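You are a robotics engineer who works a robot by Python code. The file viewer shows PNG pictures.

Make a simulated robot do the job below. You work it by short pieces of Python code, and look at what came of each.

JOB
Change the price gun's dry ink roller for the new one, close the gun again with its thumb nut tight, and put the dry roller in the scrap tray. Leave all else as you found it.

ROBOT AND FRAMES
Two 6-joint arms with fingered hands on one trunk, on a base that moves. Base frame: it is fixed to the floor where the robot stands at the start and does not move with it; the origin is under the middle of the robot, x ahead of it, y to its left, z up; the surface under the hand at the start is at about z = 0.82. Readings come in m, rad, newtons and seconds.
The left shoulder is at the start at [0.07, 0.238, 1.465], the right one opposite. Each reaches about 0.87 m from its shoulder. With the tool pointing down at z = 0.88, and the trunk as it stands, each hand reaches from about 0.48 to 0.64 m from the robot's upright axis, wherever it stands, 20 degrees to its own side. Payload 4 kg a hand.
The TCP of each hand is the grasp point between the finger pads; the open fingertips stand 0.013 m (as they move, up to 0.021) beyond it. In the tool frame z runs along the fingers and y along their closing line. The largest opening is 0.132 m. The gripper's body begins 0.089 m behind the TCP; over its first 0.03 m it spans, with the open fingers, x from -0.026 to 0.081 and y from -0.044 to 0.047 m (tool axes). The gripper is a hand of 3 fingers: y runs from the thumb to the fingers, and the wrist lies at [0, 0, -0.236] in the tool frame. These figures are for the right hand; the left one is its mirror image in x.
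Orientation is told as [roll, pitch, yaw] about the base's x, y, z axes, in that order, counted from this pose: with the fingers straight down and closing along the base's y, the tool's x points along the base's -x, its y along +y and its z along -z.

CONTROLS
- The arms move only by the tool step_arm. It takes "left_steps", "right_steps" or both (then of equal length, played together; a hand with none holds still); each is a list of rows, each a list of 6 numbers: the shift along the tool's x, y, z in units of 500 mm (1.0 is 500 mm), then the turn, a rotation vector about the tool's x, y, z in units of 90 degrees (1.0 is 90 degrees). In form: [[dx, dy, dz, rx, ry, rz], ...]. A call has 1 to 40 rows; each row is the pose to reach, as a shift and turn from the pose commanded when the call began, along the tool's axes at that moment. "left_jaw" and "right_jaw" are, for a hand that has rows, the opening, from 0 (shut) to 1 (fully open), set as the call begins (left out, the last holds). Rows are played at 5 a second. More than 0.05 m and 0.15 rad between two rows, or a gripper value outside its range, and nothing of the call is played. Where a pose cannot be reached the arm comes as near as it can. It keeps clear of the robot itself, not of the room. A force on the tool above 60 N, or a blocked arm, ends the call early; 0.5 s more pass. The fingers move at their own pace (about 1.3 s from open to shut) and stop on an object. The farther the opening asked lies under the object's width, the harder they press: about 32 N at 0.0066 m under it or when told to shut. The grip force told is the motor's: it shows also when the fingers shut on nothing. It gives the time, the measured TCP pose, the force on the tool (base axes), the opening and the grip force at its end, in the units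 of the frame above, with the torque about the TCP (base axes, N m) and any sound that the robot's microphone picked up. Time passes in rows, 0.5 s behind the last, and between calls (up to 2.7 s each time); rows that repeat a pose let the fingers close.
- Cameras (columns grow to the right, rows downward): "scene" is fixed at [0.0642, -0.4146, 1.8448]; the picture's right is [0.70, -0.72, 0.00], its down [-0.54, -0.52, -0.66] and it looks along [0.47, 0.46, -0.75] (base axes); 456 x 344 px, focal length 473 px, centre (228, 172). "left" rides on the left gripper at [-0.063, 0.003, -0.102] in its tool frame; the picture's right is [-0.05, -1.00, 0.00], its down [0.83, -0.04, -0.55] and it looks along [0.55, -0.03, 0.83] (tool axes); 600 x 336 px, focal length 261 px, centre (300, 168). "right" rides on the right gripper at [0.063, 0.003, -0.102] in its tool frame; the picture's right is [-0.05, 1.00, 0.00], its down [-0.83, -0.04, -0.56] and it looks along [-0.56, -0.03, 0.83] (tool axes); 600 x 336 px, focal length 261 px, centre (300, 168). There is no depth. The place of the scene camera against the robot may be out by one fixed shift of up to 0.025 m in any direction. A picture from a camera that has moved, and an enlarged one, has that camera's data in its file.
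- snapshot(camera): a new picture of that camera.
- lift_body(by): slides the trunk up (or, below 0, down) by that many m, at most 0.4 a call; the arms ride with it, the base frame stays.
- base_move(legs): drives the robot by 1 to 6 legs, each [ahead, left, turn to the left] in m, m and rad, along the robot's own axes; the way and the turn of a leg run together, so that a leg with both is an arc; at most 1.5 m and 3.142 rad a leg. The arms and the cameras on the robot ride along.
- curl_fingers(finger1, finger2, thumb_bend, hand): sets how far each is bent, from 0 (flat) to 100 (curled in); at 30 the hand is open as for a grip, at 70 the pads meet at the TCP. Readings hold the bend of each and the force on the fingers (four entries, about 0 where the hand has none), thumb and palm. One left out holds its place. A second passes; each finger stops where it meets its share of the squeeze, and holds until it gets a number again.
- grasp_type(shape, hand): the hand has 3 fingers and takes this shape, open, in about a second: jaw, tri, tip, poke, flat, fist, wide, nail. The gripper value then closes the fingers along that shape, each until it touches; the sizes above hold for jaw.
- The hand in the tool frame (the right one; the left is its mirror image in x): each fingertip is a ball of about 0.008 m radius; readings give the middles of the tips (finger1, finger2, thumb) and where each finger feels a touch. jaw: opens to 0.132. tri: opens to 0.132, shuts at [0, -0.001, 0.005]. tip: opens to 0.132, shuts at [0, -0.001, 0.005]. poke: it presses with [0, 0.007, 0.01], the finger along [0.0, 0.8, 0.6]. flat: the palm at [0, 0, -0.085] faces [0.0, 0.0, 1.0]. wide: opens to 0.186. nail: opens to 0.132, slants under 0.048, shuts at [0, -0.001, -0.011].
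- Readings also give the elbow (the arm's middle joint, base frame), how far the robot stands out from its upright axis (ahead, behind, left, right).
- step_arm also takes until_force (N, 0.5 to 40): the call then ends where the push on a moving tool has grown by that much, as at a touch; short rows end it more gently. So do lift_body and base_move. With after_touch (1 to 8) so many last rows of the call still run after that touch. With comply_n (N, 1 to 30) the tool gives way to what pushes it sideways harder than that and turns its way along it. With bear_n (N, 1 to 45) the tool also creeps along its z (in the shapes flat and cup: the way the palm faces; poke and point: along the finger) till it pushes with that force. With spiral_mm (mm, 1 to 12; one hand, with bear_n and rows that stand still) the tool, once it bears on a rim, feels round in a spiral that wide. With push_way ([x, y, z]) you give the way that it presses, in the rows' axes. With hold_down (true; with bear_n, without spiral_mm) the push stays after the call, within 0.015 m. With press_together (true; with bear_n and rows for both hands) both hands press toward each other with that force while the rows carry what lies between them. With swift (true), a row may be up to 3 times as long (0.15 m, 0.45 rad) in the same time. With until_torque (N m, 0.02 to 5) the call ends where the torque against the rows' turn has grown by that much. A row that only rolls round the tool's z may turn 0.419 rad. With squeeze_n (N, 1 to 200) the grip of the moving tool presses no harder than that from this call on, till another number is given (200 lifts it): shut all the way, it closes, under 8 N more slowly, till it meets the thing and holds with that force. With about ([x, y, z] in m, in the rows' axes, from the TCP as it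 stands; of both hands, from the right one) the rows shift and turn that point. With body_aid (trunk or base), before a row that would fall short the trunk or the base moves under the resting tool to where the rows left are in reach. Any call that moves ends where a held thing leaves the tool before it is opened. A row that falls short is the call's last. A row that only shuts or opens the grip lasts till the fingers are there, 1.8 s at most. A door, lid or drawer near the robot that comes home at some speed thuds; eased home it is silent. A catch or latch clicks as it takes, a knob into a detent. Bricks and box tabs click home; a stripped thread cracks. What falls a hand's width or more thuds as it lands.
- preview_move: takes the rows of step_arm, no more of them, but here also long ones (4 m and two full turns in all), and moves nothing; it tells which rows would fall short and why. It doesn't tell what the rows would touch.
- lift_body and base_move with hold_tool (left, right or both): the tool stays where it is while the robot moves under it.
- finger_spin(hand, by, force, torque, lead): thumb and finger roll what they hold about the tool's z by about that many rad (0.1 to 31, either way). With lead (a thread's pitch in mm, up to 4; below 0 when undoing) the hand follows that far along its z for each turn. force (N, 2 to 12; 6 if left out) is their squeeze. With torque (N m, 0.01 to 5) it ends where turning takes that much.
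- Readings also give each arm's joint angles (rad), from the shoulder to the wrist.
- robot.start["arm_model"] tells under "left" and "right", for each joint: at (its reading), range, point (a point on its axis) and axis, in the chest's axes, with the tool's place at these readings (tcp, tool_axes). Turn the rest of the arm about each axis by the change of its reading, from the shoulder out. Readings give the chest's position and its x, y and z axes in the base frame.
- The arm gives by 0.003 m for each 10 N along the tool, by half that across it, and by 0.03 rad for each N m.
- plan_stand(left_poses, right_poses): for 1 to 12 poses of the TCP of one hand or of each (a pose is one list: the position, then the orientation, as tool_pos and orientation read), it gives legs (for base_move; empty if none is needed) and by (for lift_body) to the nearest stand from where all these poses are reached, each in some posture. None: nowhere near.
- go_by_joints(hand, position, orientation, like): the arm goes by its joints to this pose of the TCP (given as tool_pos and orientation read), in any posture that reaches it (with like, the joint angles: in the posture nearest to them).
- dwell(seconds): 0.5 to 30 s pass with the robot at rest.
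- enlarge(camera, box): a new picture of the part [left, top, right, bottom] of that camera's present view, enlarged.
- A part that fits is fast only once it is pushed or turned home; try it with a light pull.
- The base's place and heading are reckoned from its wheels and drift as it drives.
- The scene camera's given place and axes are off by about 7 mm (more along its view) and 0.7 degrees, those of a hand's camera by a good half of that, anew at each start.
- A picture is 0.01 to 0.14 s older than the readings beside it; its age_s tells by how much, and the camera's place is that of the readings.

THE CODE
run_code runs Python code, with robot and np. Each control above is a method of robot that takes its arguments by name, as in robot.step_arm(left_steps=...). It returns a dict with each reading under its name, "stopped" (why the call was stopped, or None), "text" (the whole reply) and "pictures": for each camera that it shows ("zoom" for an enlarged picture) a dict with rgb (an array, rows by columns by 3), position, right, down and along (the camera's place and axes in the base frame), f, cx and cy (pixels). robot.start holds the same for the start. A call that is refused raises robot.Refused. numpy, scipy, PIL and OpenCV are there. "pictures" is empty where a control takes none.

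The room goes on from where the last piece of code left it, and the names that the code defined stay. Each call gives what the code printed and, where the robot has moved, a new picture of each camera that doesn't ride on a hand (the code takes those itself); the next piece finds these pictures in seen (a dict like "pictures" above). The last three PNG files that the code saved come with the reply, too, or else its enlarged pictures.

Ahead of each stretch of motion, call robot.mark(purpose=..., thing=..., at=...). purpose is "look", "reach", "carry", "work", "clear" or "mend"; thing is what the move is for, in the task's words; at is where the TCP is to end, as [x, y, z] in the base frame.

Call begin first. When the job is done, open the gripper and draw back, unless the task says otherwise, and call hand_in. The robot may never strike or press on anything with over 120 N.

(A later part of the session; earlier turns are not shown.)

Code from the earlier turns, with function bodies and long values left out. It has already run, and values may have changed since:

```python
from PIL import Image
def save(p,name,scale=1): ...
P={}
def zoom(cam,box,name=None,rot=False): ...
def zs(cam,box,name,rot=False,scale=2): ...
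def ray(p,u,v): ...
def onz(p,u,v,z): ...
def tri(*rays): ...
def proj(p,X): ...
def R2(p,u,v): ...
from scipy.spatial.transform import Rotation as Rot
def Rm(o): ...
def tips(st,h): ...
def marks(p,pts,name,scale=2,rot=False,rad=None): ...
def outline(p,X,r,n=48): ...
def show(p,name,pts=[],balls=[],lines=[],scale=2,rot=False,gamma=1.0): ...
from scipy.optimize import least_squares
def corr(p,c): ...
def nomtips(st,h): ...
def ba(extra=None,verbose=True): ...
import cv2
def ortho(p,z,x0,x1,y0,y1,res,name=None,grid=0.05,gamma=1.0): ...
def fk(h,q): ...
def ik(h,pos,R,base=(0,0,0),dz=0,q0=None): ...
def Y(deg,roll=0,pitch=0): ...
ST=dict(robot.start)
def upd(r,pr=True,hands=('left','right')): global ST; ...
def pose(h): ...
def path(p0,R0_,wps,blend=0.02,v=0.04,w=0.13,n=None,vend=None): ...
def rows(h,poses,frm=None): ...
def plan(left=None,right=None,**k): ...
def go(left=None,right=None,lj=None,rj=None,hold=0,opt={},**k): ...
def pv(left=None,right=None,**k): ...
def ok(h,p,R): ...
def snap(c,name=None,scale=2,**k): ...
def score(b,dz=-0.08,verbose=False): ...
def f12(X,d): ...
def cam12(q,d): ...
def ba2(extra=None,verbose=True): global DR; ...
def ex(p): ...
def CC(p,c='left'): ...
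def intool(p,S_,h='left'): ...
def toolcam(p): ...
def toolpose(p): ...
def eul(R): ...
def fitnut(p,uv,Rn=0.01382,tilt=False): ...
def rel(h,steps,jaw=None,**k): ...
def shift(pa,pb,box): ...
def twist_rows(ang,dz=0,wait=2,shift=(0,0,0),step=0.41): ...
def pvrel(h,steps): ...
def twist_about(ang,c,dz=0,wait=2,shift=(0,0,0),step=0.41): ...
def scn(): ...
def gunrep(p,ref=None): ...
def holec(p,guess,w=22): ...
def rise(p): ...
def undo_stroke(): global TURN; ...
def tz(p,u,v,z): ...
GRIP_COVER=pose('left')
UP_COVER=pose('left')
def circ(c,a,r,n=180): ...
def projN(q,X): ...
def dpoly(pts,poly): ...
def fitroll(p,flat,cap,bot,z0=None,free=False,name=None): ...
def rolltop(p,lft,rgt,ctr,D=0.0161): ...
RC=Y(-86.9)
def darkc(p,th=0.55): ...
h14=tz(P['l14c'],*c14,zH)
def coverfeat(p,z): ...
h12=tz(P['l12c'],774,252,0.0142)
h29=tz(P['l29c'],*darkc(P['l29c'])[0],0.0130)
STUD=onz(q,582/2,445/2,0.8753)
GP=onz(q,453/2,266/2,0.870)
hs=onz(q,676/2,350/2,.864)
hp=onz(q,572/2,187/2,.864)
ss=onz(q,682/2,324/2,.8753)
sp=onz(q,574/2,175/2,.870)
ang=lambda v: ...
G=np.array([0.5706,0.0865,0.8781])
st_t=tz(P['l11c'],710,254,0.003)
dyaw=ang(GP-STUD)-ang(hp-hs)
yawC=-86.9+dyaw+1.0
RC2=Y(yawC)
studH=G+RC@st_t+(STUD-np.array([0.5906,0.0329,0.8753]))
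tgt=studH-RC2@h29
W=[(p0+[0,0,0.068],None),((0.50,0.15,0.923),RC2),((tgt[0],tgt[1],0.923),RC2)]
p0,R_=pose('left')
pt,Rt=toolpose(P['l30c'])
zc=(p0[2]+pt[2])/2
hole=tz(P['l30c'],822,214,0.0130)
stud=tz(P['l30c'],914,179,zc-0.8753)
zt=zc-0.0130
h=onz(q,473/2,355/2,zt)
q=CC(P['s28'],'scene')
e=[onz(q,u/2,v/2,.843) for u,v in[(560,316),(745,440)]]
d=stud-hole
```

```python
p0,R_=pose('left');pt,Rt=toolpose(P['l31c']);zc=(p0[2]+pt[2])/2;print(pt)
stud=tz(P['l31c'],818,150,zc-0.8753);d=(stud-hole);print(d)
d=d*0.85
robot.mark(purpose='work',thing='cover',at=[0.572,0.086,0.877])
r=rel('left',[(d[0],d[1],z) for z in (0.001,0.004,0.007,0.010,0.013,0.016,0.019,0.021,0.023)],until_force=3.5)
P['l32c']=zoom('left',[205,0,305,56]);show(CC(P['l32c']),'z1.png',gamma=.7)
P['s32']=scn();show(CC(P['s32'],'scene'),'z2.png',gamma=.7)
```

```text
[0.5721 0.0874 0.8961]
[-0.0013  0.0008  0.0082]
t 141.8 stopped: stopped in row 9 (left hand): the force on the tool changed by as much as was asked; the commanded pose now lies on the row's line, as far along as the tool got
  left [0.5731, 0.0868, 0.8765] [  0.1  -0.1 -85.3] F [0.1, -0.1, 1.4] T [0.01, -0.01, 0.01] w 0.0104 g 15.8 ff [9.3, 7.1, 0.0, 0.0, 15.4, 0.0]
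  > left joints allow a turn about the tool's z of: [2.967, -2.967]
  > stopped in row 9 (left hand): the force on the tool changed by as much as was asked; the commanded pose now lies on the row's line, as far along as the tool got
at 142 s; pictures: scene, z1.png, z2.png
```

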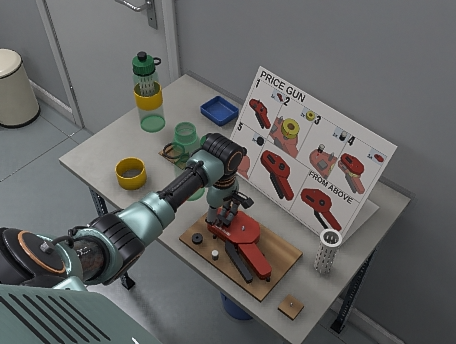

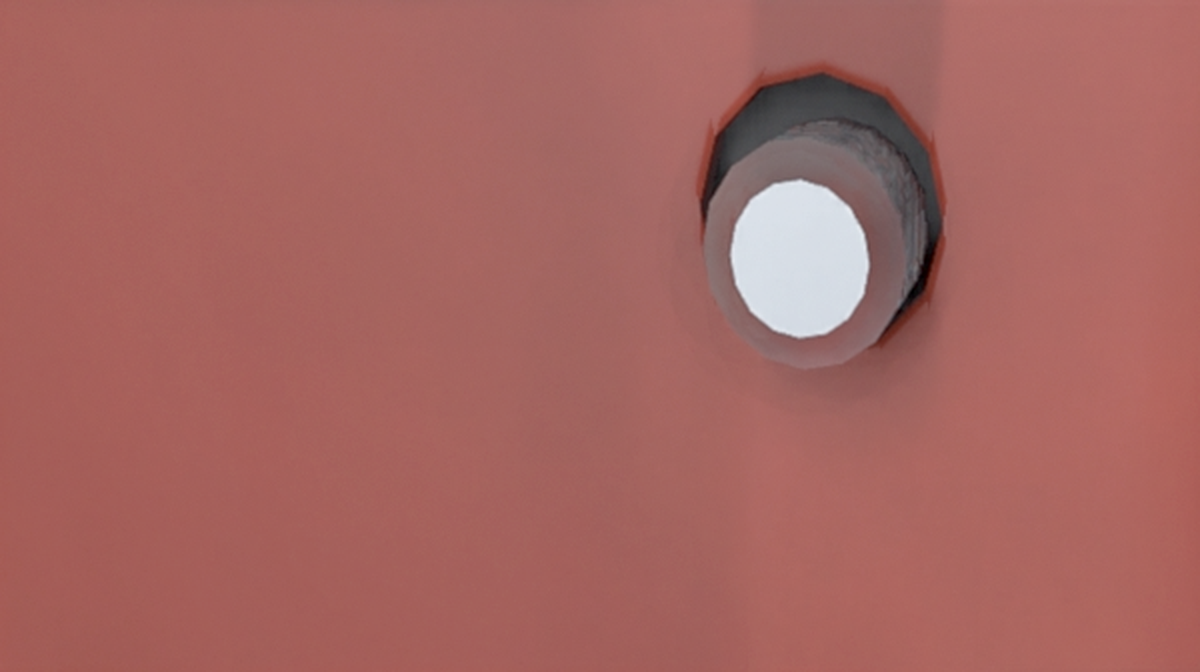

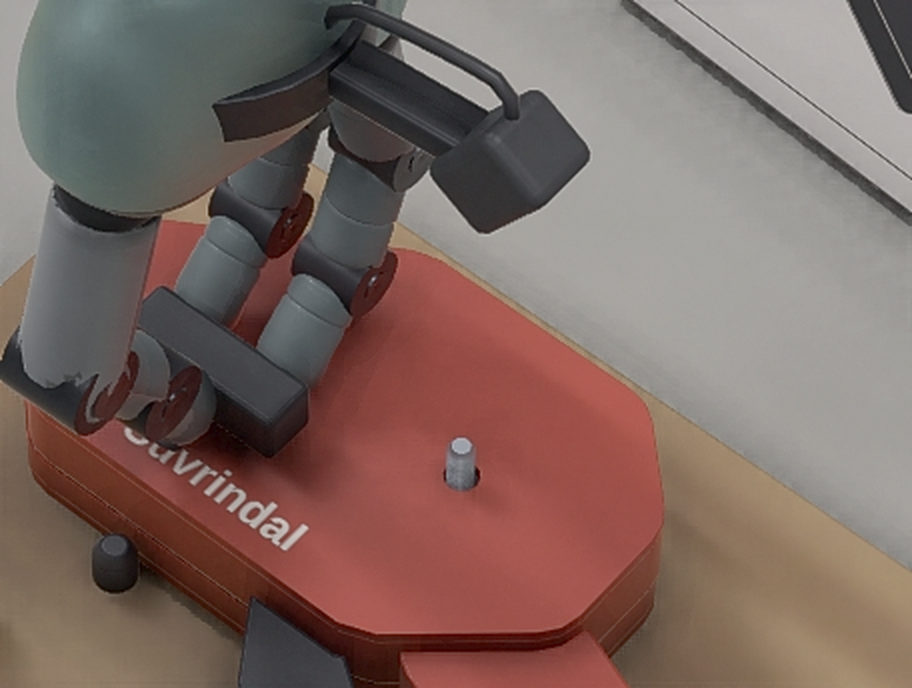

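```python
p0,R_=pose('left')
robot.mark(purpose='clear',thing='cover',at=list(p0+[0,0,0.03]))
r=rel('left',[(0,0,0)],jaw=0.024)
NP=np.array([0.5037,0.1057,0.8495])
robot.mark(purpose='reach',thing='thumb nut',at=list(NP))
W=[(p0+[0,0,0.03],None),((0.525,0.10,0.903),Y(-22)),(NP+[0,0,0.042],Y(3)),(NP+[0,0,0.02],Y(3))]
r=go(left=W,v=0.035,blend=0.012,lj=0.031)
P['l33']=zoom('left',[220,90,380,180]);show(CC(P['l33']),'z1.png',gamma=.7)
P['s33']=zoom('scene',[175,195,266,263]);show(CC(P['s33'],'scene'),'z2.png',gamma=.7)
P['s33b']=scn();show(CC(P['s33b'],'scene'),'z3.png',gamma=.7)
```

```text
t 143.3 stopped: None
  left [0.5713, 0.0873, 0.8767] [ -0.1   0.1 -85.1] F [-0.3, -0.1, 0.0] T [0.0, -0.03, -0.01] w 0.0262 g 15.6 ff [0.0, 0.0, 0.0, 0.0, 0.0, 0.1]
  > left joints allow a turn about the tool's z of: [2.967, -2.967]
t 147.0 stopped: None
  left [0.5032, 0.1037, 0.8694] [ 0.2 -0.1  2.8] F [0.9, 0.8, 0.3] T [0.0, 0.01, 0.0] w 0.0309 g 0.1 ff [0.0, 0.1, 0.0, 0.0, 0.0, 0.1]
  > left joints allow a turn about the tool's z of: [4.538, -1.222]
at 147 s; pictures: scene, z1.png, z2.png, z3.png
```

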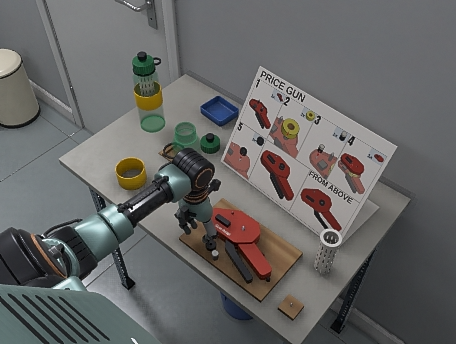

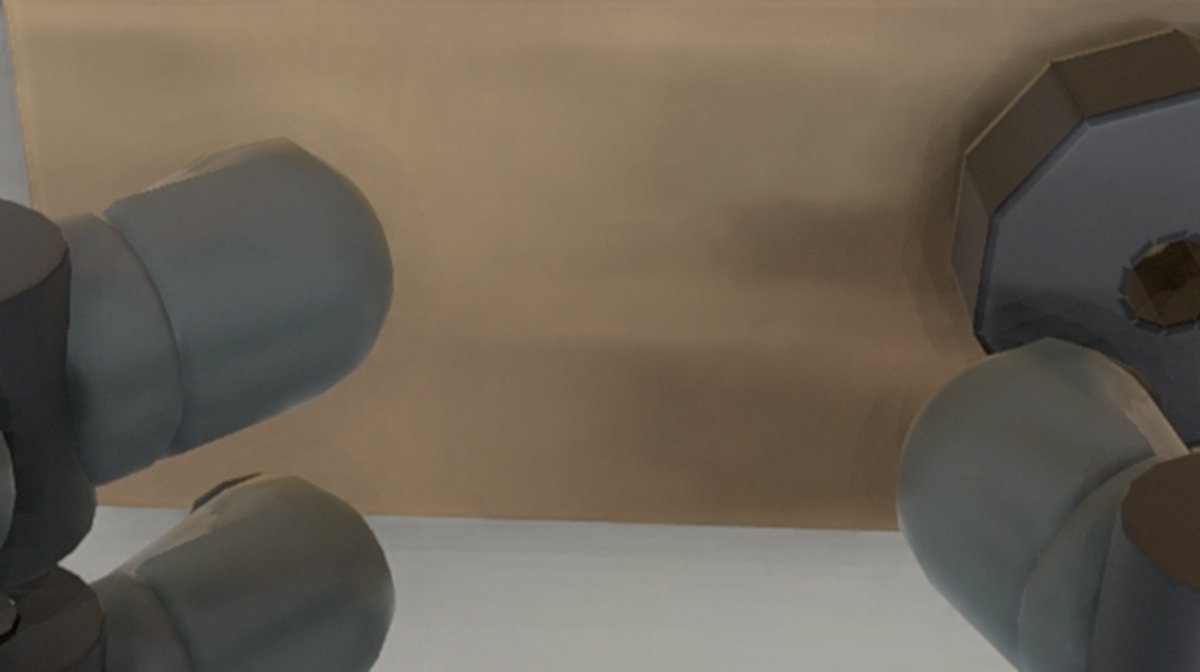

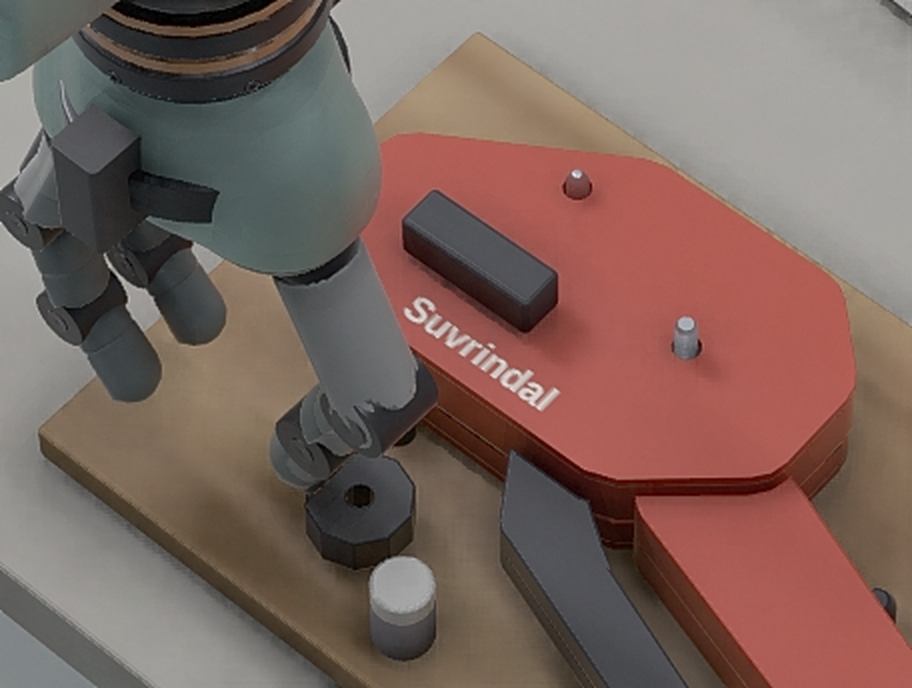

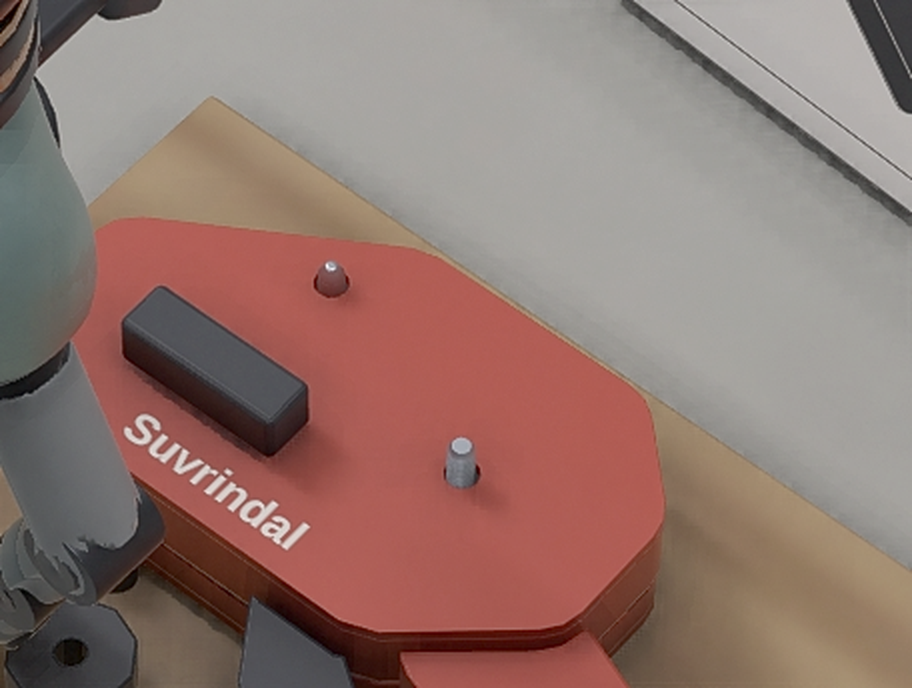

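```python
print({k:ST[k] for k in('chest position','trunk travel left (down, up)','robot x, y, heading','left_joint angles')})
q=CC(P['s33'],'scene');NUT2=onz(q,359/2,495/2,0.8465);print('nut',NUT2,'dry',onz(q,403/2,585/2,0.8545))
print('dry before',onz(CC(P['s20'],'scene'),320/2,531/2,0.8545),'nut before',onz(CC(P['s20'],'scene'),156/2,389/2,0.8465))
P['l33b']=snap('left','z1.png',gamma=.8)
P['l33c']=zoom('left',[320,70,480,160]);show(CC(P['l33c']),'z2.png',gamma=.7)
p=snap('scene');
a0=np.asarray(P['scene2']['rgb']).astype(int);a1=np.asarray(p['rgb']).astype(int)
Image.fromarray(np.hstack([np.asarray(p['rgb']),np.clip(np.abs(a0-a1)*3,0,255)]).astype(np.uint8)).resize((1368,516)).save('z3.png')
```

```text
{'chest position': [-0.0035, -0.2972, 1.3842], 'trunk travel left (down, up)': [-0.83, 0.11], 'robot x, y, heading': [-0.0132, -0.2983, -0.124], 'left_joint angles': [0.162, 0.586, 0.0, 1.401, 0.574, -1.588, 1.649]}
nut [0.5133 0.068  0.8465] dry [0.4996 0.0383 0.8545]
dry before [0.4995 0.0386 0.8545] nut before [0.5027 0.1064 0.8465]
at 147 s; pictures: z1.png, z2.png, z3.png
```

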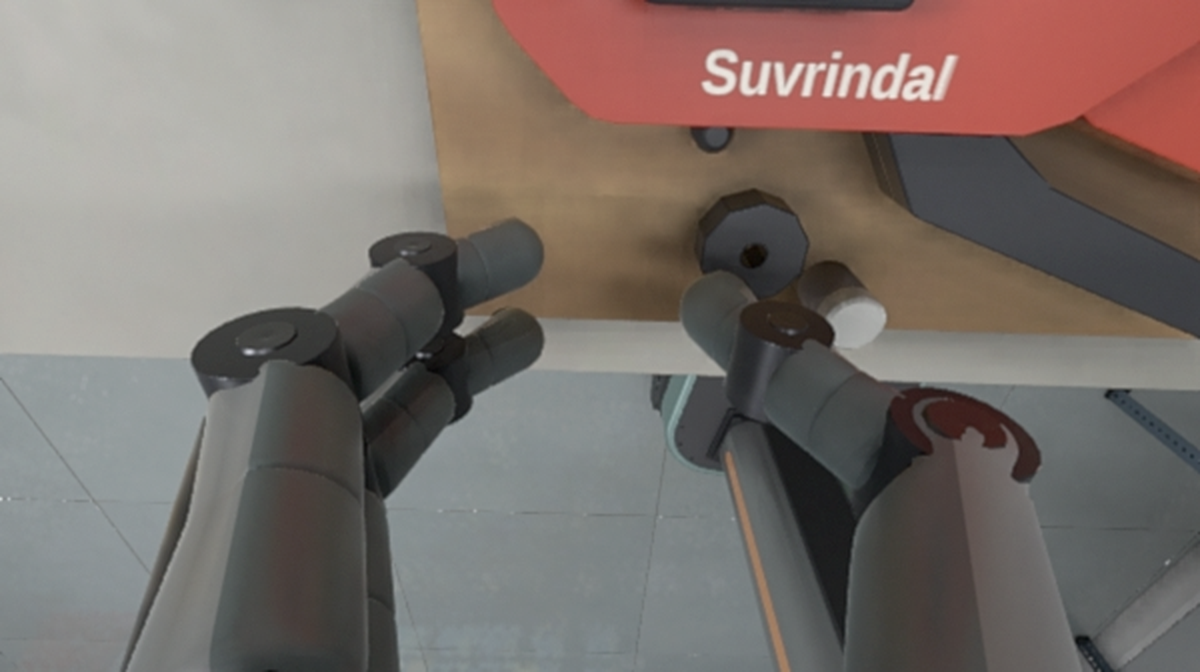

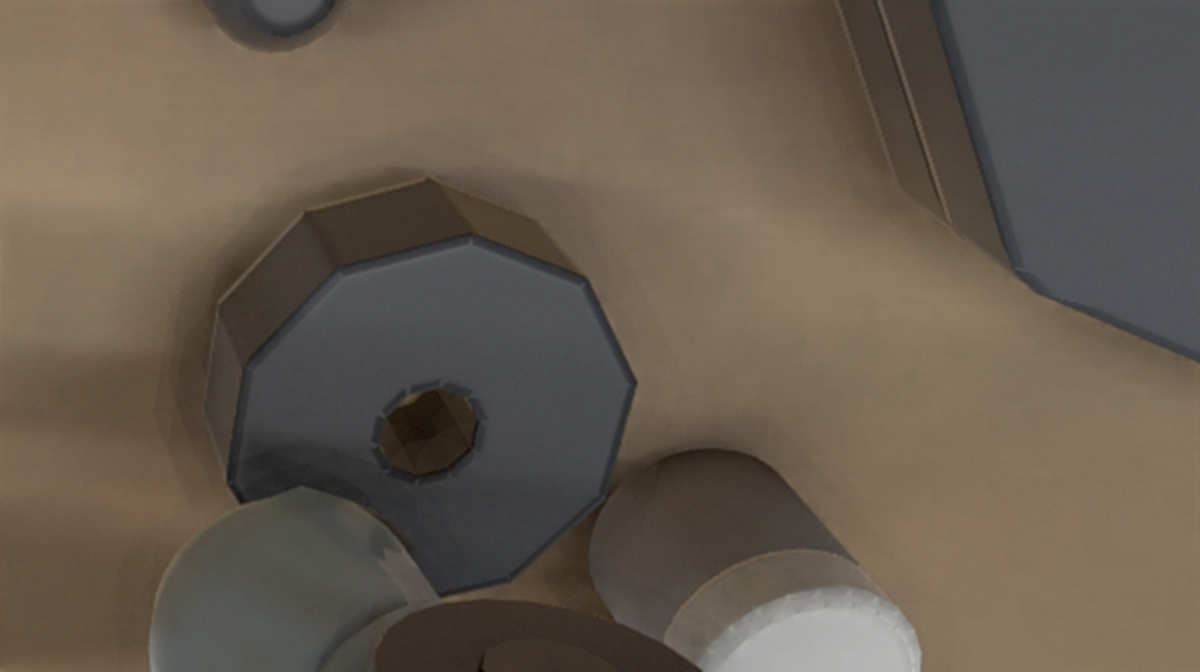

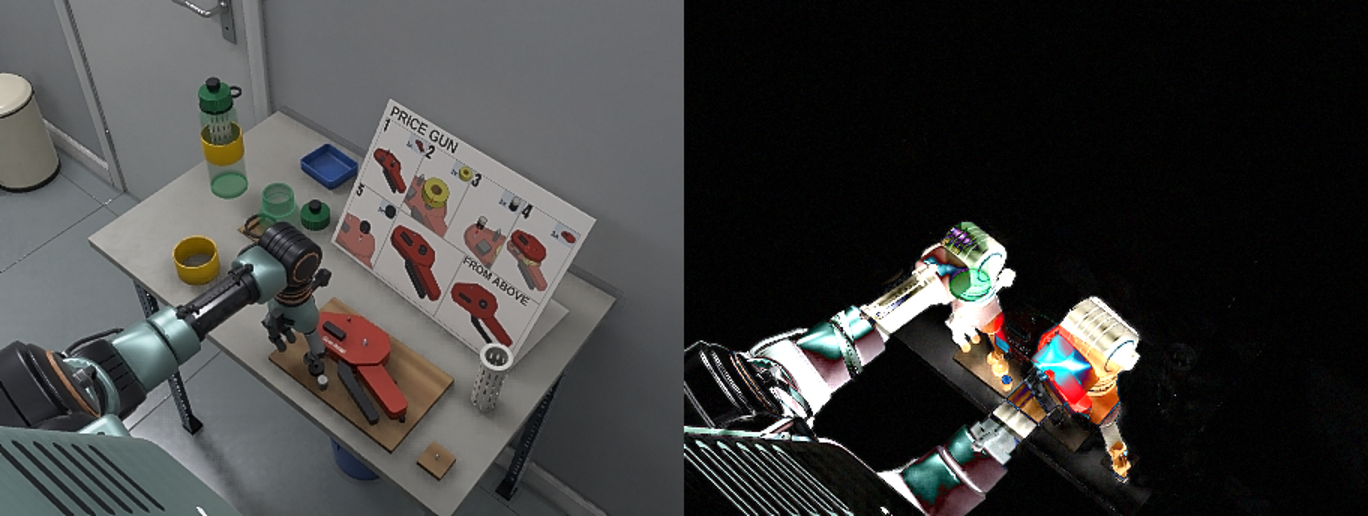

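```python
p0,R_=pose('left');pt,Rt=toolpose(P['l33c']);print(p0,pt)
pm=(p0+pt)/2
def hc(p):
    q=toolcam(p);q=dict(q);q['position']=pm+R_@q['position']
    for k in('right','down','along'):q[k]=R_@q[k]
    return q
qh=hc(P['l33c']);qs=CC(P['s33'],'scene')
print('trigger corner',tri(R2(qh,1020,274),R2(qs,501,527)))
print('trigger root',tri(R2(hc(P['l33b']),888,135),R2(qs,511,451)))
print('trigger knee',tri(R2(hc(P['l33b']),1200,340),R2(qs,511,451)),onz(hc(P['l33b']),1200/2,338/2,.852))
print('nut',tri(R2(qh,429,431),R2(qs,359,495)))
print('dry',tri(R2(hc(P['l33b']),859,323),R2(qs,403,585)))
print('cover edge',onz(hc(P['l33b']),800/2,128/2,.864),onz(hc(P['l33b']),1020/2,135/2,.864))
tq=toolcam(P['l33b'])
def onx(uv,x):
    o,d=R2(tq,*uv);return o+d*(x-o[0])/d[0]
for w in(0.008,0.010): print(w,'thumb distal',onx((785,324),-w),onx((748,322),-w),'mid',onx((962,415),-w-.002),'finger distal',onx((412,247),-.012-w),'mid',onx((266,335),-.014-w))
print(ST['left_fingertips'])
```

```text
[0.5032 0.1037 0.8694] [0.5034 0.1043 0.8677]
trigger corner (array([0.5286, 0.0346, 0.8516]), [0.0005263898804849706, 0.0005263898804849005])
trigger root (array([0.5454, 0.0478, 0.8525]), [0.0005807050702208498, 0.0005807050702208448])
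trigger knee (array([0.5262, 0.0215, 0.905 ]), [0.004729514119970811, 0.004729514119970892]) [ 0.5016 -0.0581  0.852 ]
nut (array([0.5126, 0.0677, 0.8477]), [0.0003268766312408432, 0.000326876631240775])
dry (array([0.4993, 0.0382, 0.855 ]), [0.00017057725171129362, 0.00017057725171134325])
cover edge [0.5466 0.0719 0.864 ] [0.5494 0.0289 0.864 ]
0.008 thumb distal [-0.008  -0.0341 -0.0133] [-0.008  -0.0267 -0.013 ] mid [-0.01   -0.053  -0.0414] finger distal [-0.02    0.0393 -0.01  ] mid [-0.022   0.0485 -0.0436]
0.01 thumb distal [-0.01   -0.0327 -0.0165] [-0.01   -0.0255 -0.0163] mid [-0.012  -0.0508 -0.0437] finger distal [-0.022   0.0378 -0.0143] mid [-0.024   0.0464 -0.0465]
[[-0.0117, 0.024, 0.0058], [0.0119, 0.0237, 0.0053], [0.0011, -0.025, 0.0037]]
at 147 s; pictures: none, as the robot has not moved
```

```python
NUT2=np.array([0.5128,0.0678,0.8475]);DRYP=np.array([0.4994,0.0383])
def dpoly2(p,poly):
    return -cv2.pointPolygonTest((np.array(poly)*1e4).astype(np.float32),(float(p[0]*1e4),float(p[1]*1e4)),True)/1e4
def d3(dxy,z,top): return np.hypot(max(dxy,0),max(z-top,0)) if (dxy>0 or z>top) else dxy
trig=[(0.5454,0.0478),(0.5286,0.0346),(0.5016,-0.058),(0.515,-0.06),(0.537,0.022),(0.549,0.03)]
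cov=[(0.5445,0.108),(0.5494,0.0289),(0.57,0.0),(0.63,0.0),(0.63,0.13),(0.56,0.13)]
def clear(psi,a=0.0228,zt=0.850):
    R=Y(psi);T=NUT2-R@np.array([0,0.0015,0]);T[2]=zt;out={}
    pts=[]
    for u in np.linspace(0,1,6): pts.append((np.array([0,-a,0.004])*(1-u)+np.array([0,-a-0.009,-0.015])*u,0.0087))
    for x in(-0.003,0.003): pts.append((np.array([x,-a-0.009,-0.015]),0.0085))
    for u in np.linspace(0,1,6): pts.append((np.array([0,-a-0.009,-0.015])*(1-u)+np.array([0,-a-0.028,-0.043])*u,0.0095))
    for s in(-1,1):
        for u in np.linspace(0,1,4): pts.append((np.array([s*.012,a,0.005])*(1-u)+np.array([s*.012,a+0.015,-0.012])*u,0.0085))
    for n,f,top in[('dry',lambda p:np.linalg.norm(p[:2]-DRYP)-.008,.855),('trig',lambda p:dpoly2(p,trig),.852),('cover',lambda p:dpoly2(p,cov),.864),('peg',lambda p:np.linalg.norm(p[:2]-[.5405,.081])-.005,.845)]:
        out[n]=round(1000*min(d3(f(T+R@c),(T+R@c)[2],top)-r for c,r in pts),1)
    return out
for psi in range(0,45,4): print(psi,clear(psi))
```

```text
0 {'dry': np.float64(-3.2), 'trig': np.float64(8.0), 'cover': np.float64(11.4), 'peg': np.float64(4.2)}
4 {'dry': np.float64(-1.3), 'trig': np.float64(6.2), 'cover': np.float64(13.8), 'peg': np.float64(5.9)}
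8 {'dry': np.float64(0.7), 'trig': np.float64(4.6), 'cover': np.float64(15.3), 'peg': np.float64(7.6)}
12 {'dry': np.float64(2.5), 'trig': np.float64(3.0), 'cover': np.float64(16.9), 'peg': np.float64(9.3)}
16 {'dry': np.float64(4.3), 'trig': np.float64(1.7), 'cover': np.float64(15.5), 'peg': np.float64(10.9)}
20 {'dry': np.float64(6.0), 'trig': np.float64(0.7), 'cover': np.float64(13.3), 'peg': np.float64(12.6)}
24 {'dry': np.float64(7.7), 'trig': np.float64(0.2), 'cover': np.float64(11.2), 'peg': np.float64(14.2)}
28 {'dry': np.float64(9.4), 'trig': np.float64(-0.1), 'cover': np.float64(9.1), 'peg': np.float64(15.8)}
32 {'dry': np.float64(11.0), 'trig': np.float64(-0.4), 'cover': np.float64(7.2), 'peg': np.float64(17.4)}
36 {'dry': np.float64(12.7), 'trig': np.float64(-0.6), 'cover': np.float64(5.3), 'peg': np.float64(19.0)}
40 {'dry': np.float64(14.3), 'trig': np.float64(-0.6), 'cover': np.float64(3.5), 'peg': np.float64(20.3)}
44 {'dry': np.float64(15.9), 'trig': np.float64(-0.4), 'cover': np.float64(1.8), 'peg': np.float64(18.9)}
at 147 s; pictures: none, as the robot has not moved
```

```python
RN=Y(13);T=NUT2-RN@np.array([0,0.0015,0]);T[2]=0.850
robot.mark(purpose='mend',thing='thumb nut',at=list(T))
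W=[(((pm+T)/2)*[1,1,0]+[0,0,0.874],Y(8)),(T*[1,1,0]+[0,0,0.869],RN)]
r=go(left=W,v=0.02,blend=0.01,lj=0.028)
P['l34']=zoom('left',[220,100,420,212]);show(CC(P['l34']),'z1.png',gamma=.7)
P['s34']=zoom('scene',[175,215,251,272]);show(CC(P['s34'],'scene'),'z2.png',gamma=.7)
```

```text
t 148.0 stopped: None
  left [0.5135, 0.0662, 0.8688] [ 0.1  0.2 13. ] F [0.5, 0.0, -0.1] T [0.02, -0.01, 0.0] w 0.0277 g 0.0 ff [0.0, 0.1, 0.1, 0.0, 0.0, 0.1]
  > left joints allow a turn about the tool's z of: [4.712, -1.047]
at 148 s; pictures: scene, z1.png, z2.png
```

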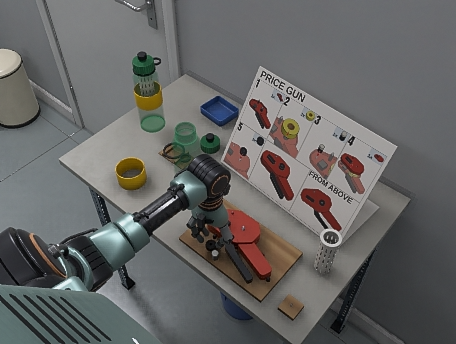

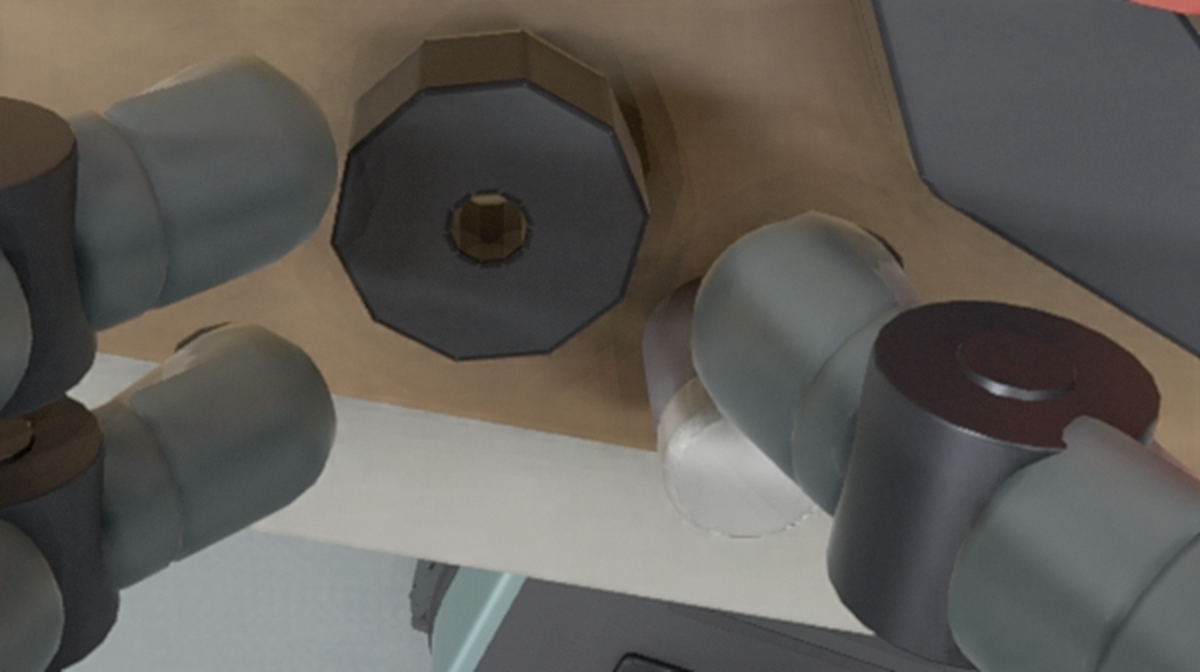

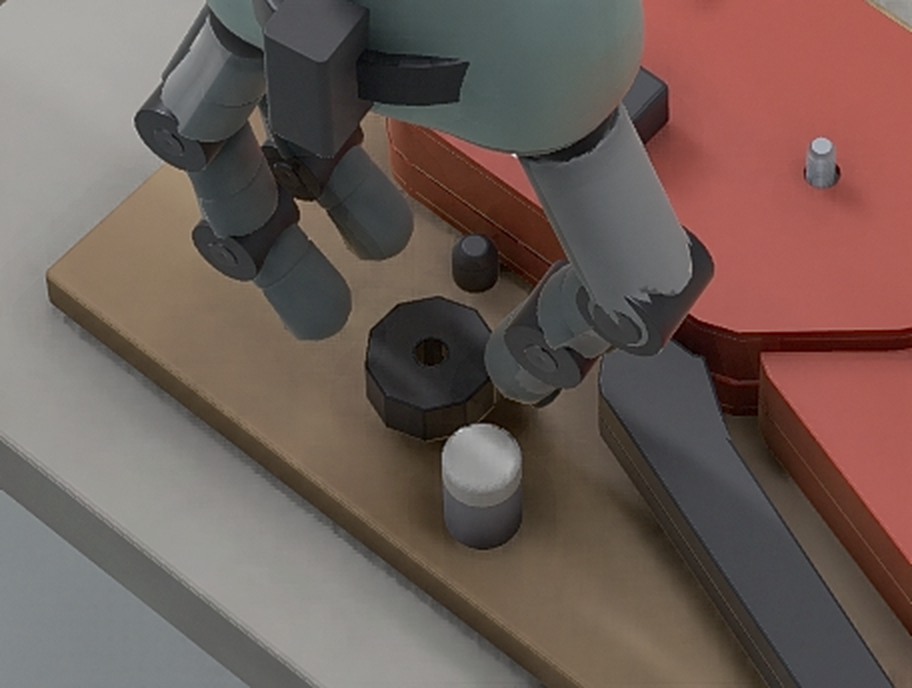

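```python
x,c_=fitnut(P['l34'],[(422,87),(526,80),(614,127),(650,214),(624,298),(550,353),(456,361),(374,321),(331,243),(347,153)]);print(x,c_)
d=x[:3]-np.array([0.0003,0.0013,0.0025]);print(d)
r=rel('left',[(d[0],d[1],d[2]*u) for u in(.2,.45,.7,.9,1)],until_force=3)
P['l35']=zoom('left',[220,110,380,200]);show(CC(P['l35']),'z1.png',gamma=.7)
if not r['stopped']:
    r=rel('left',[(0,0,0)]*2,jaw=0,squeeze_n=10);print(r['left_fingertips'])
    P['l36']=zoom('left',[220,110,380,200]);show(CC(P['l36']),'z2.png',gamma=.7)
P['s36']=zoom('scene',[175,215,251,272]);show(CC(P['s36'],'scene'),'z3.png',gamma=.7)
```

```text
[-0.0007  0.0019  0.0187  2.6816] 1.2905156302821417
[-0.001   0.0006  0.0162]
t 149.4 stopped: None
  left [0.5148, 0.0673, 0.8522] [ 0.   0.2 12.9] F [-0.1, 0.0, -0.1] T [0.03, 0.01, 0.0] w 0.0277 g 0.0 ff [0.0, 0.1, 0.0, 0.1, 0.0, 0.0]
  > left joints allow a turn about the tool's z of: [4.712, -1.047]
t 150.5 stopped: None
  left [0.5148, 0.0674, 0.8523] [ 0.   0.2 12.9] F [0.0, -0.1, -0.2] T [0.01, 0.03, -0.02] w 0.0192 g 6.6 ff [2.0, 4.2, 0.0, 0.0, 5.6, 0.0]
  > left joints allow a turn about the tool's z of: [4.712, -1.047]
[[-0.0129, 0.0157, 0.0048], [0.0119, 0.0179, 0.0054], [-0.0001, -0.0185, 0.0042]]
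at 151 s; pictures: scene, z1.png, z2.png, z3.png
```

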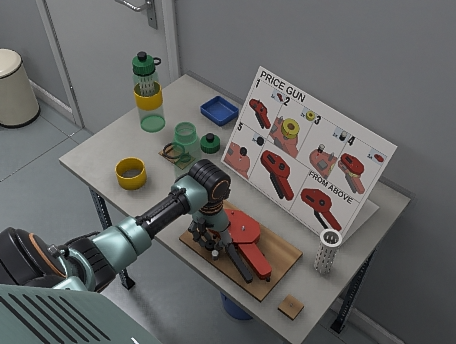

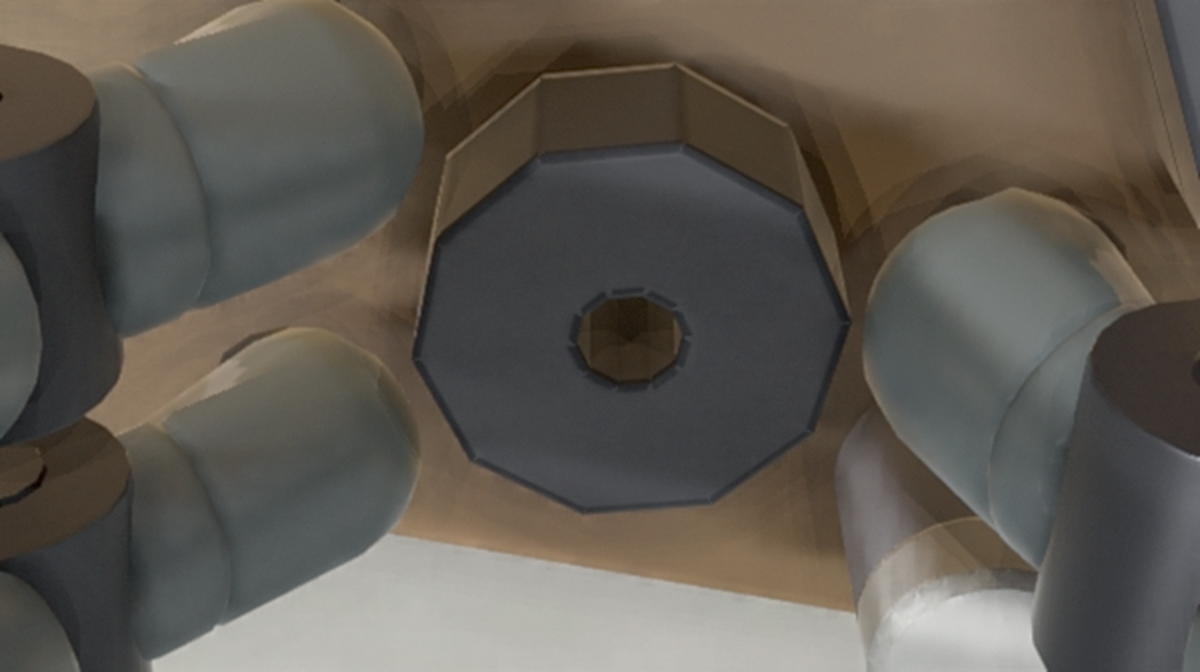

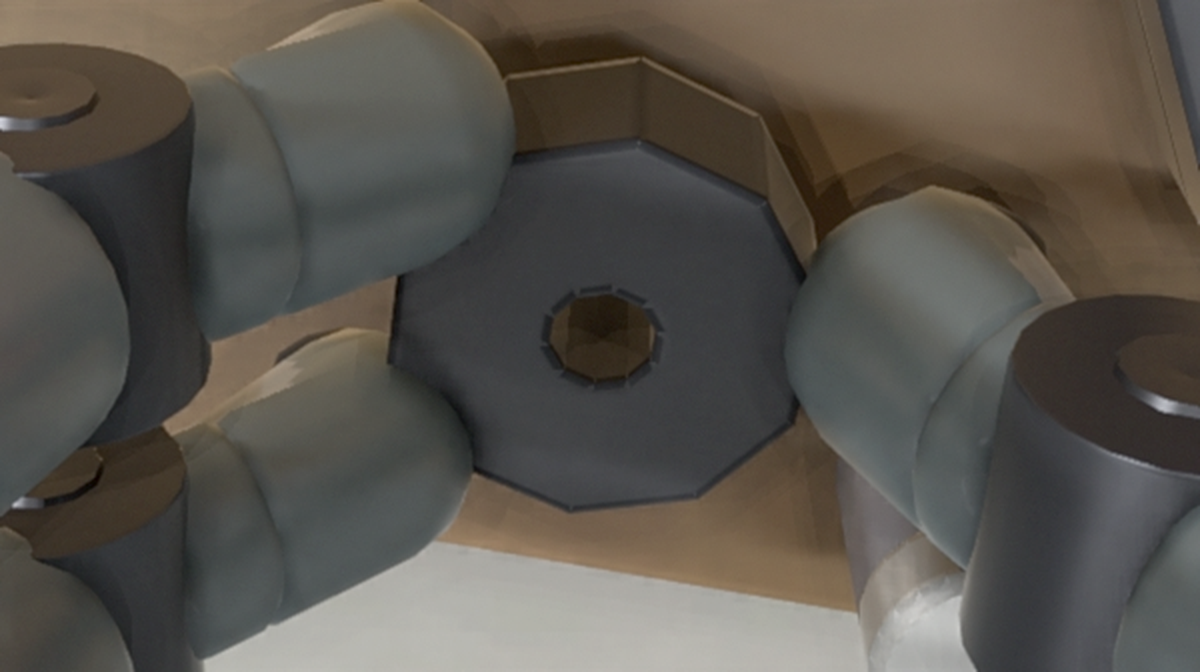

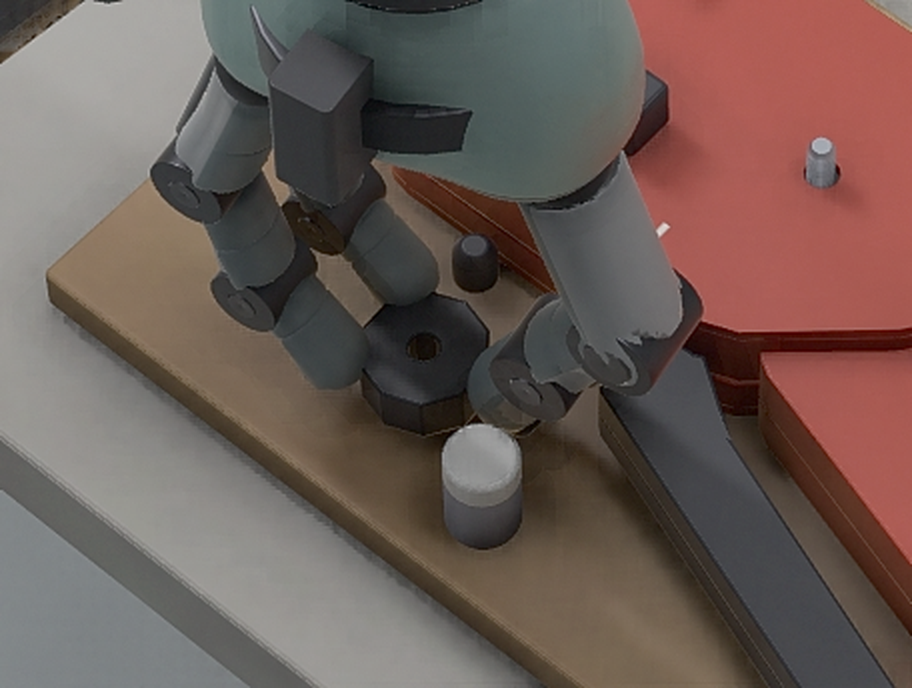

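```python
p0,R_=pose('left')
CN2=np.array([0.0002,0.0027,0.0025])
R70=Y(70);studH=np.array([0.5925,0.0330]);tgt=np.r_[studH,0]-R70@CN2;tgt[2]=0.922;print(tgt)
robot.mark(purpose='carry',thing='thumb nut',at=[tgt[0],tgt[1],0.888])
W=[(p0+[0,0,0.03],None),((0.525,0.061,0.915),Y(25)),(tgt,R70)]
r=go(left=W,v=0.028,blend=0.012)
P['l37']=snap('left','z1.png',gamma=.8)
P['l37a']=zoom('left',[220,95,380,190]);show(CC(P['l37a']),'z2.png',gamma=.7)
P['s37']=scn();show(CC(P['s37'],'scene'),'z3.png',gamma=.7)
```

```text
[0.5951 0.0323 0.922 ]
t 153.1 stopped: None
  left [0.5952, 0.033, 0.9227] [-0.1  0.1 70. ] F [0.3, 0.1, 0.5] T [0.0, -0.04, 0.02] w 0.0185 g 10.3 ff [3.3, 5.9, 0.0, 0.1, 8.6, 0.0]
  > left joints allow a turn about the tool's z of: [5.76, -0.175]
at 153 s; pictures: scene, z1.png, z2.png, z3.png
```

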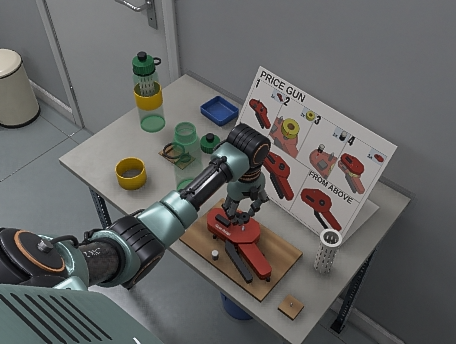

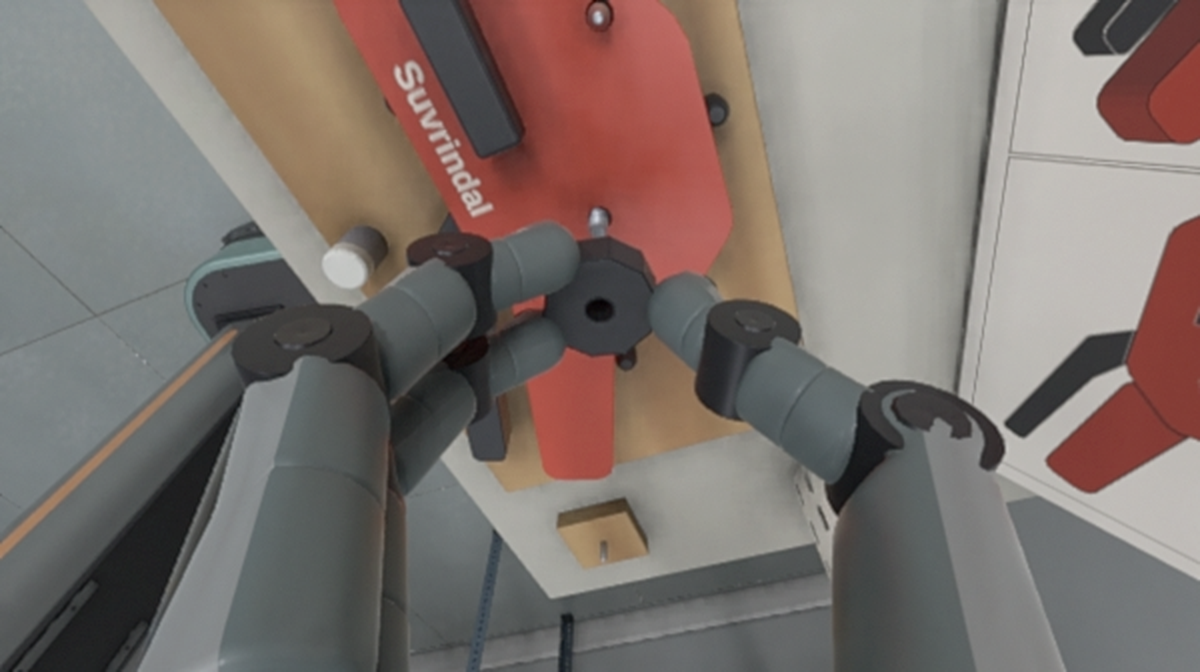

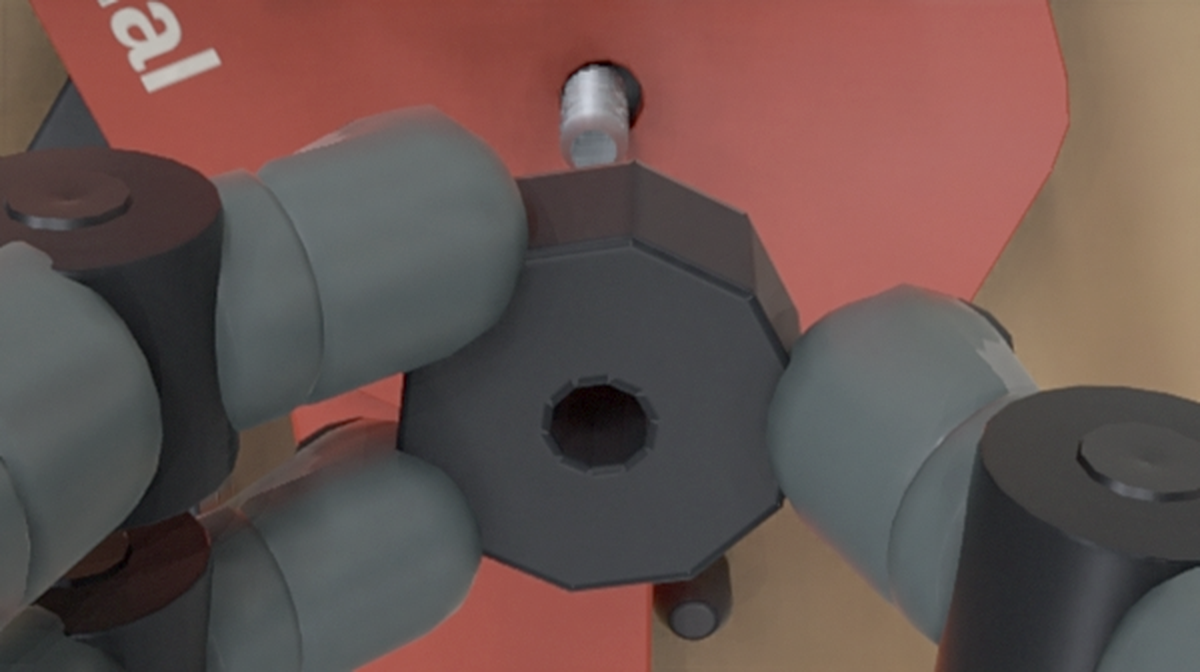

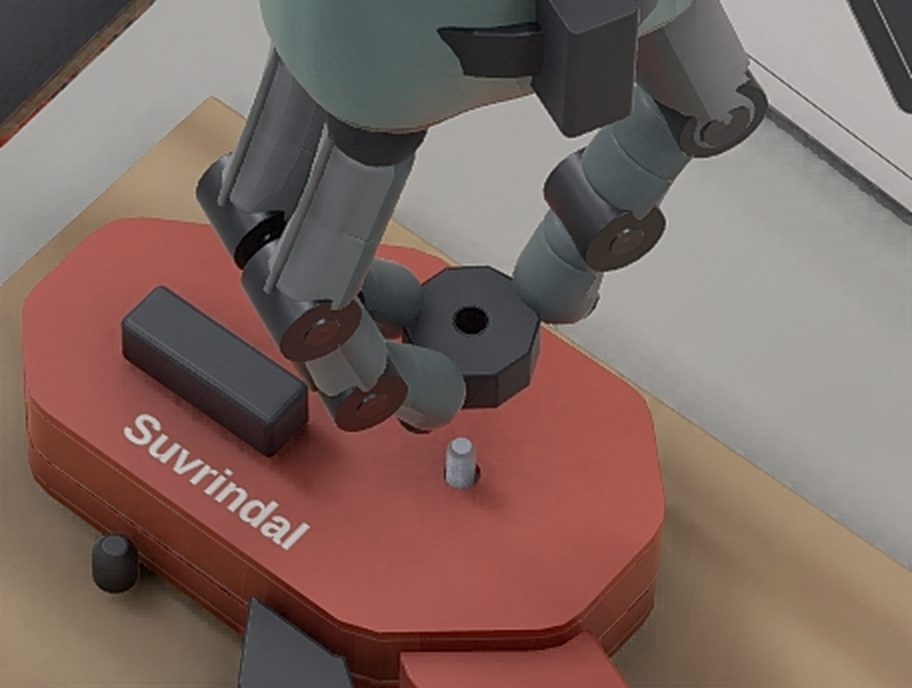

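```python
def fitnut2(p,top,bot,ctr,Rn=0.01382,Hn=0.0113):
    q=toolcam(p)
    def f(x):
        Rt=Rot.from_rotvec([x[4],x[5],0]).as_matrix();r=list(2*proj(q,x[:3])-ctr)
        for dct,h in((top,0),(bot,Hn)):
            for k,uv in dct.items():
                a=x[3]+k*np.pi/5*sg;r+=list(2*proj(q,x[:3]+Rt@[Rn*np.cos(a),Rn*np.sin(a),h])-uv)
        return np.array(r)
    best=None
    for sg in(1,-1):
        for a0 in(0,2,4):
            s=least_squares(f,[0,0,0,a0,0,0],x_scale=[.001]*3+[.1]*3)
            if best is None or s.cost<best.cost:best=s
    return best.x,np.sqrt(np.mean(best.fun**2))
print(fitnut2(P['l_nut4'],{0:(520,169),1:(668,160),2:(790,232),3:(833,350),4:(794,461),5:(687,528),6:(556,535),7:(442,477),8:(385,373),9:(412,254)},{0:(526,87),1:(665,78),2:(777,146)},(608,360)))
x,e=fitnut2(P['l37a'],{0:(632,240),1:(756,293),3:(784,507),4:(690,583),5:(573,590),7:(398,450)},{0:(635,161),1:(748,213)},(600,425));print(x,e)
NT=x[:3];NA=Rot.from_rotvec([x[4],x[5],0]).as_matrix()[:,2]
p0,R_=pose('left');pt,Rt=toolpose(P['l37a']);print(p0,pt)
qs=CC(P['s37'],'scene')
def rel_fit(ph,uv_h,X_scene,ps,uv_s,zprior,R_):
    # unknown TCP: the fixed point as seen by the hand camera, the held nut as seen by the scene camera
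    q=toolcam(ph)
    def f(T): return np.r_[(2*proj(q,R_.T@(X_scene-T))-uv_h)/(2*q['f']/0.15*0.00015),(2*proj(ps,T+R_@NT)-uv_s)/1.0,(T[2]-zprior)/0.001]
    s=least_squares(f,p0,x_scale=.001);print('res',s.fun.round(1));return s.x
STUD=onz(qs,461.3/2,445/2,0.8753)
T=rel_fit(P['l37a'],(594,149),STUD,qs,(471,319),(p0[2]+pt[2])/2,R_);print(T)
off=R_.T@(STUD-T)-NT;print('stud - nut top (tool)',off, 'axis',NA)
```

```text
(array([-0.0002,  0.0022, -0.0004,  2.7144,  0.01  , -0.0066]), np.float64(1.0492438908583988))
[-0.0002  0.0027  0.0022  3.2409  0.0379 -0.0191] 1.9700516504352954
[0.5952 0.033  0.9227] [0.5948 0.0342 0.9222]
res [-0.7 -0.3 -1.   0.1 -0.4]
[0.5947 0.0306 0.9221]
stud - nut top (tool) [-0.0008  0.0005  0.0445] axis [-0.0191 -0.0378  0.9991]
at 153 s; pictures: none, as the robot has not moved
```

```python
NB=NT+np.array([-0.012,-0.028,1])*0.0155
P['l37p']=zoom('left',[250,0,350,56])
def blob(p,g,w=25,fr=0.85):
    a=np.asarray(p['rgb']).astype(float)[...,2];a=cv2.resize(a,None,fx=2,fy=2,interpolation=cv2.INTER_CUBIC)
    u,v=[int(x) for x in g];v0=max(v-w,0);s=a[v0:v+w,u-w:u+w];ys,xs=np.nonzero(s>s.max()*fr);return np.array([xs.mean()+u-w+.5,ys.mean()+v0+.5])
u37=blob(P['l37p'],(585,105),80);gp_t=tz(P['l37p'],*u37,T[2]-0.870);st_t=R_.T@(STUD-T);print(u37,gp_t,st_t,np.linalg.norm((gp_t-st_t)[:2]))
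REL=st_t-gp_t
d=st_t-NB;d[2]-=0.002;print(d)
r=rel('left',[(d[0]*.6,d[1]*.6,d[2]*.2),(d[0],d[1],d[2]*.55),(d[0],d[1],d[2]*.87),tuple(d)])
P['l38p']=zoom('left',[250,0,350,56]);show(CC(P['l38p']),'z1.png',gamma=.8)
P['s38']=scn();show(CC(P['s38'],'scene'),'z2.png',gamma=.7)
p0,R_=pose('left');pt,Rt=toolpose(P['l38p']);print(p0,pt)
u38=blob(P['l38p'],(585,105),100);hc38=holec(P['s38'],(465,395));print(u38,hc38,holec(P['s37'],(471,319)))
GPw=T+R_@gp_t
T2=rel_fit(P['l38p'],u38,GPw,qs,hc38+np.array([471,319])-holec(P['s37'],(471,319)),(p0[2]+pt[2])/2,R_);print(T2,'stud - nut bottom',R_.T@(STUD-T2)-NB)
```

```text
[583.9506  84.2425] [-0.0568  0.0058  0.0521] [-0.001   0.0032  0.0468] 0.05585853455716718
[-0.0006  0.001   0.027 ]
t 154.2 stopped: None
  left [0.5945, 0.035, 0.8958] [-0.1  0.1 69.9] F [0.5, 0.3, -0.9] T [0.02, -0.02, 0.01] w 0.0185 g 10.4 ff [3.3, 6.0, 0.0, 0.0, 8.7, 0.1]
  > left joints allow a turn about the tool's z of: [5.76, -0.175]
[0.5945 0.035  0.8958] [0.5946 0.0342 0.8947]
[609.9409 146.5789] [461.0378 392.7523] [470.2351 319.9455]
res [-0.3  0.  -0.5  0.4  1.2]
[0.5941 0.0316 0.8964] stud - nut bottom [0.0002 0.     0.0034]
at 154 s; pictures: scene, z1.png, z2.png
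```

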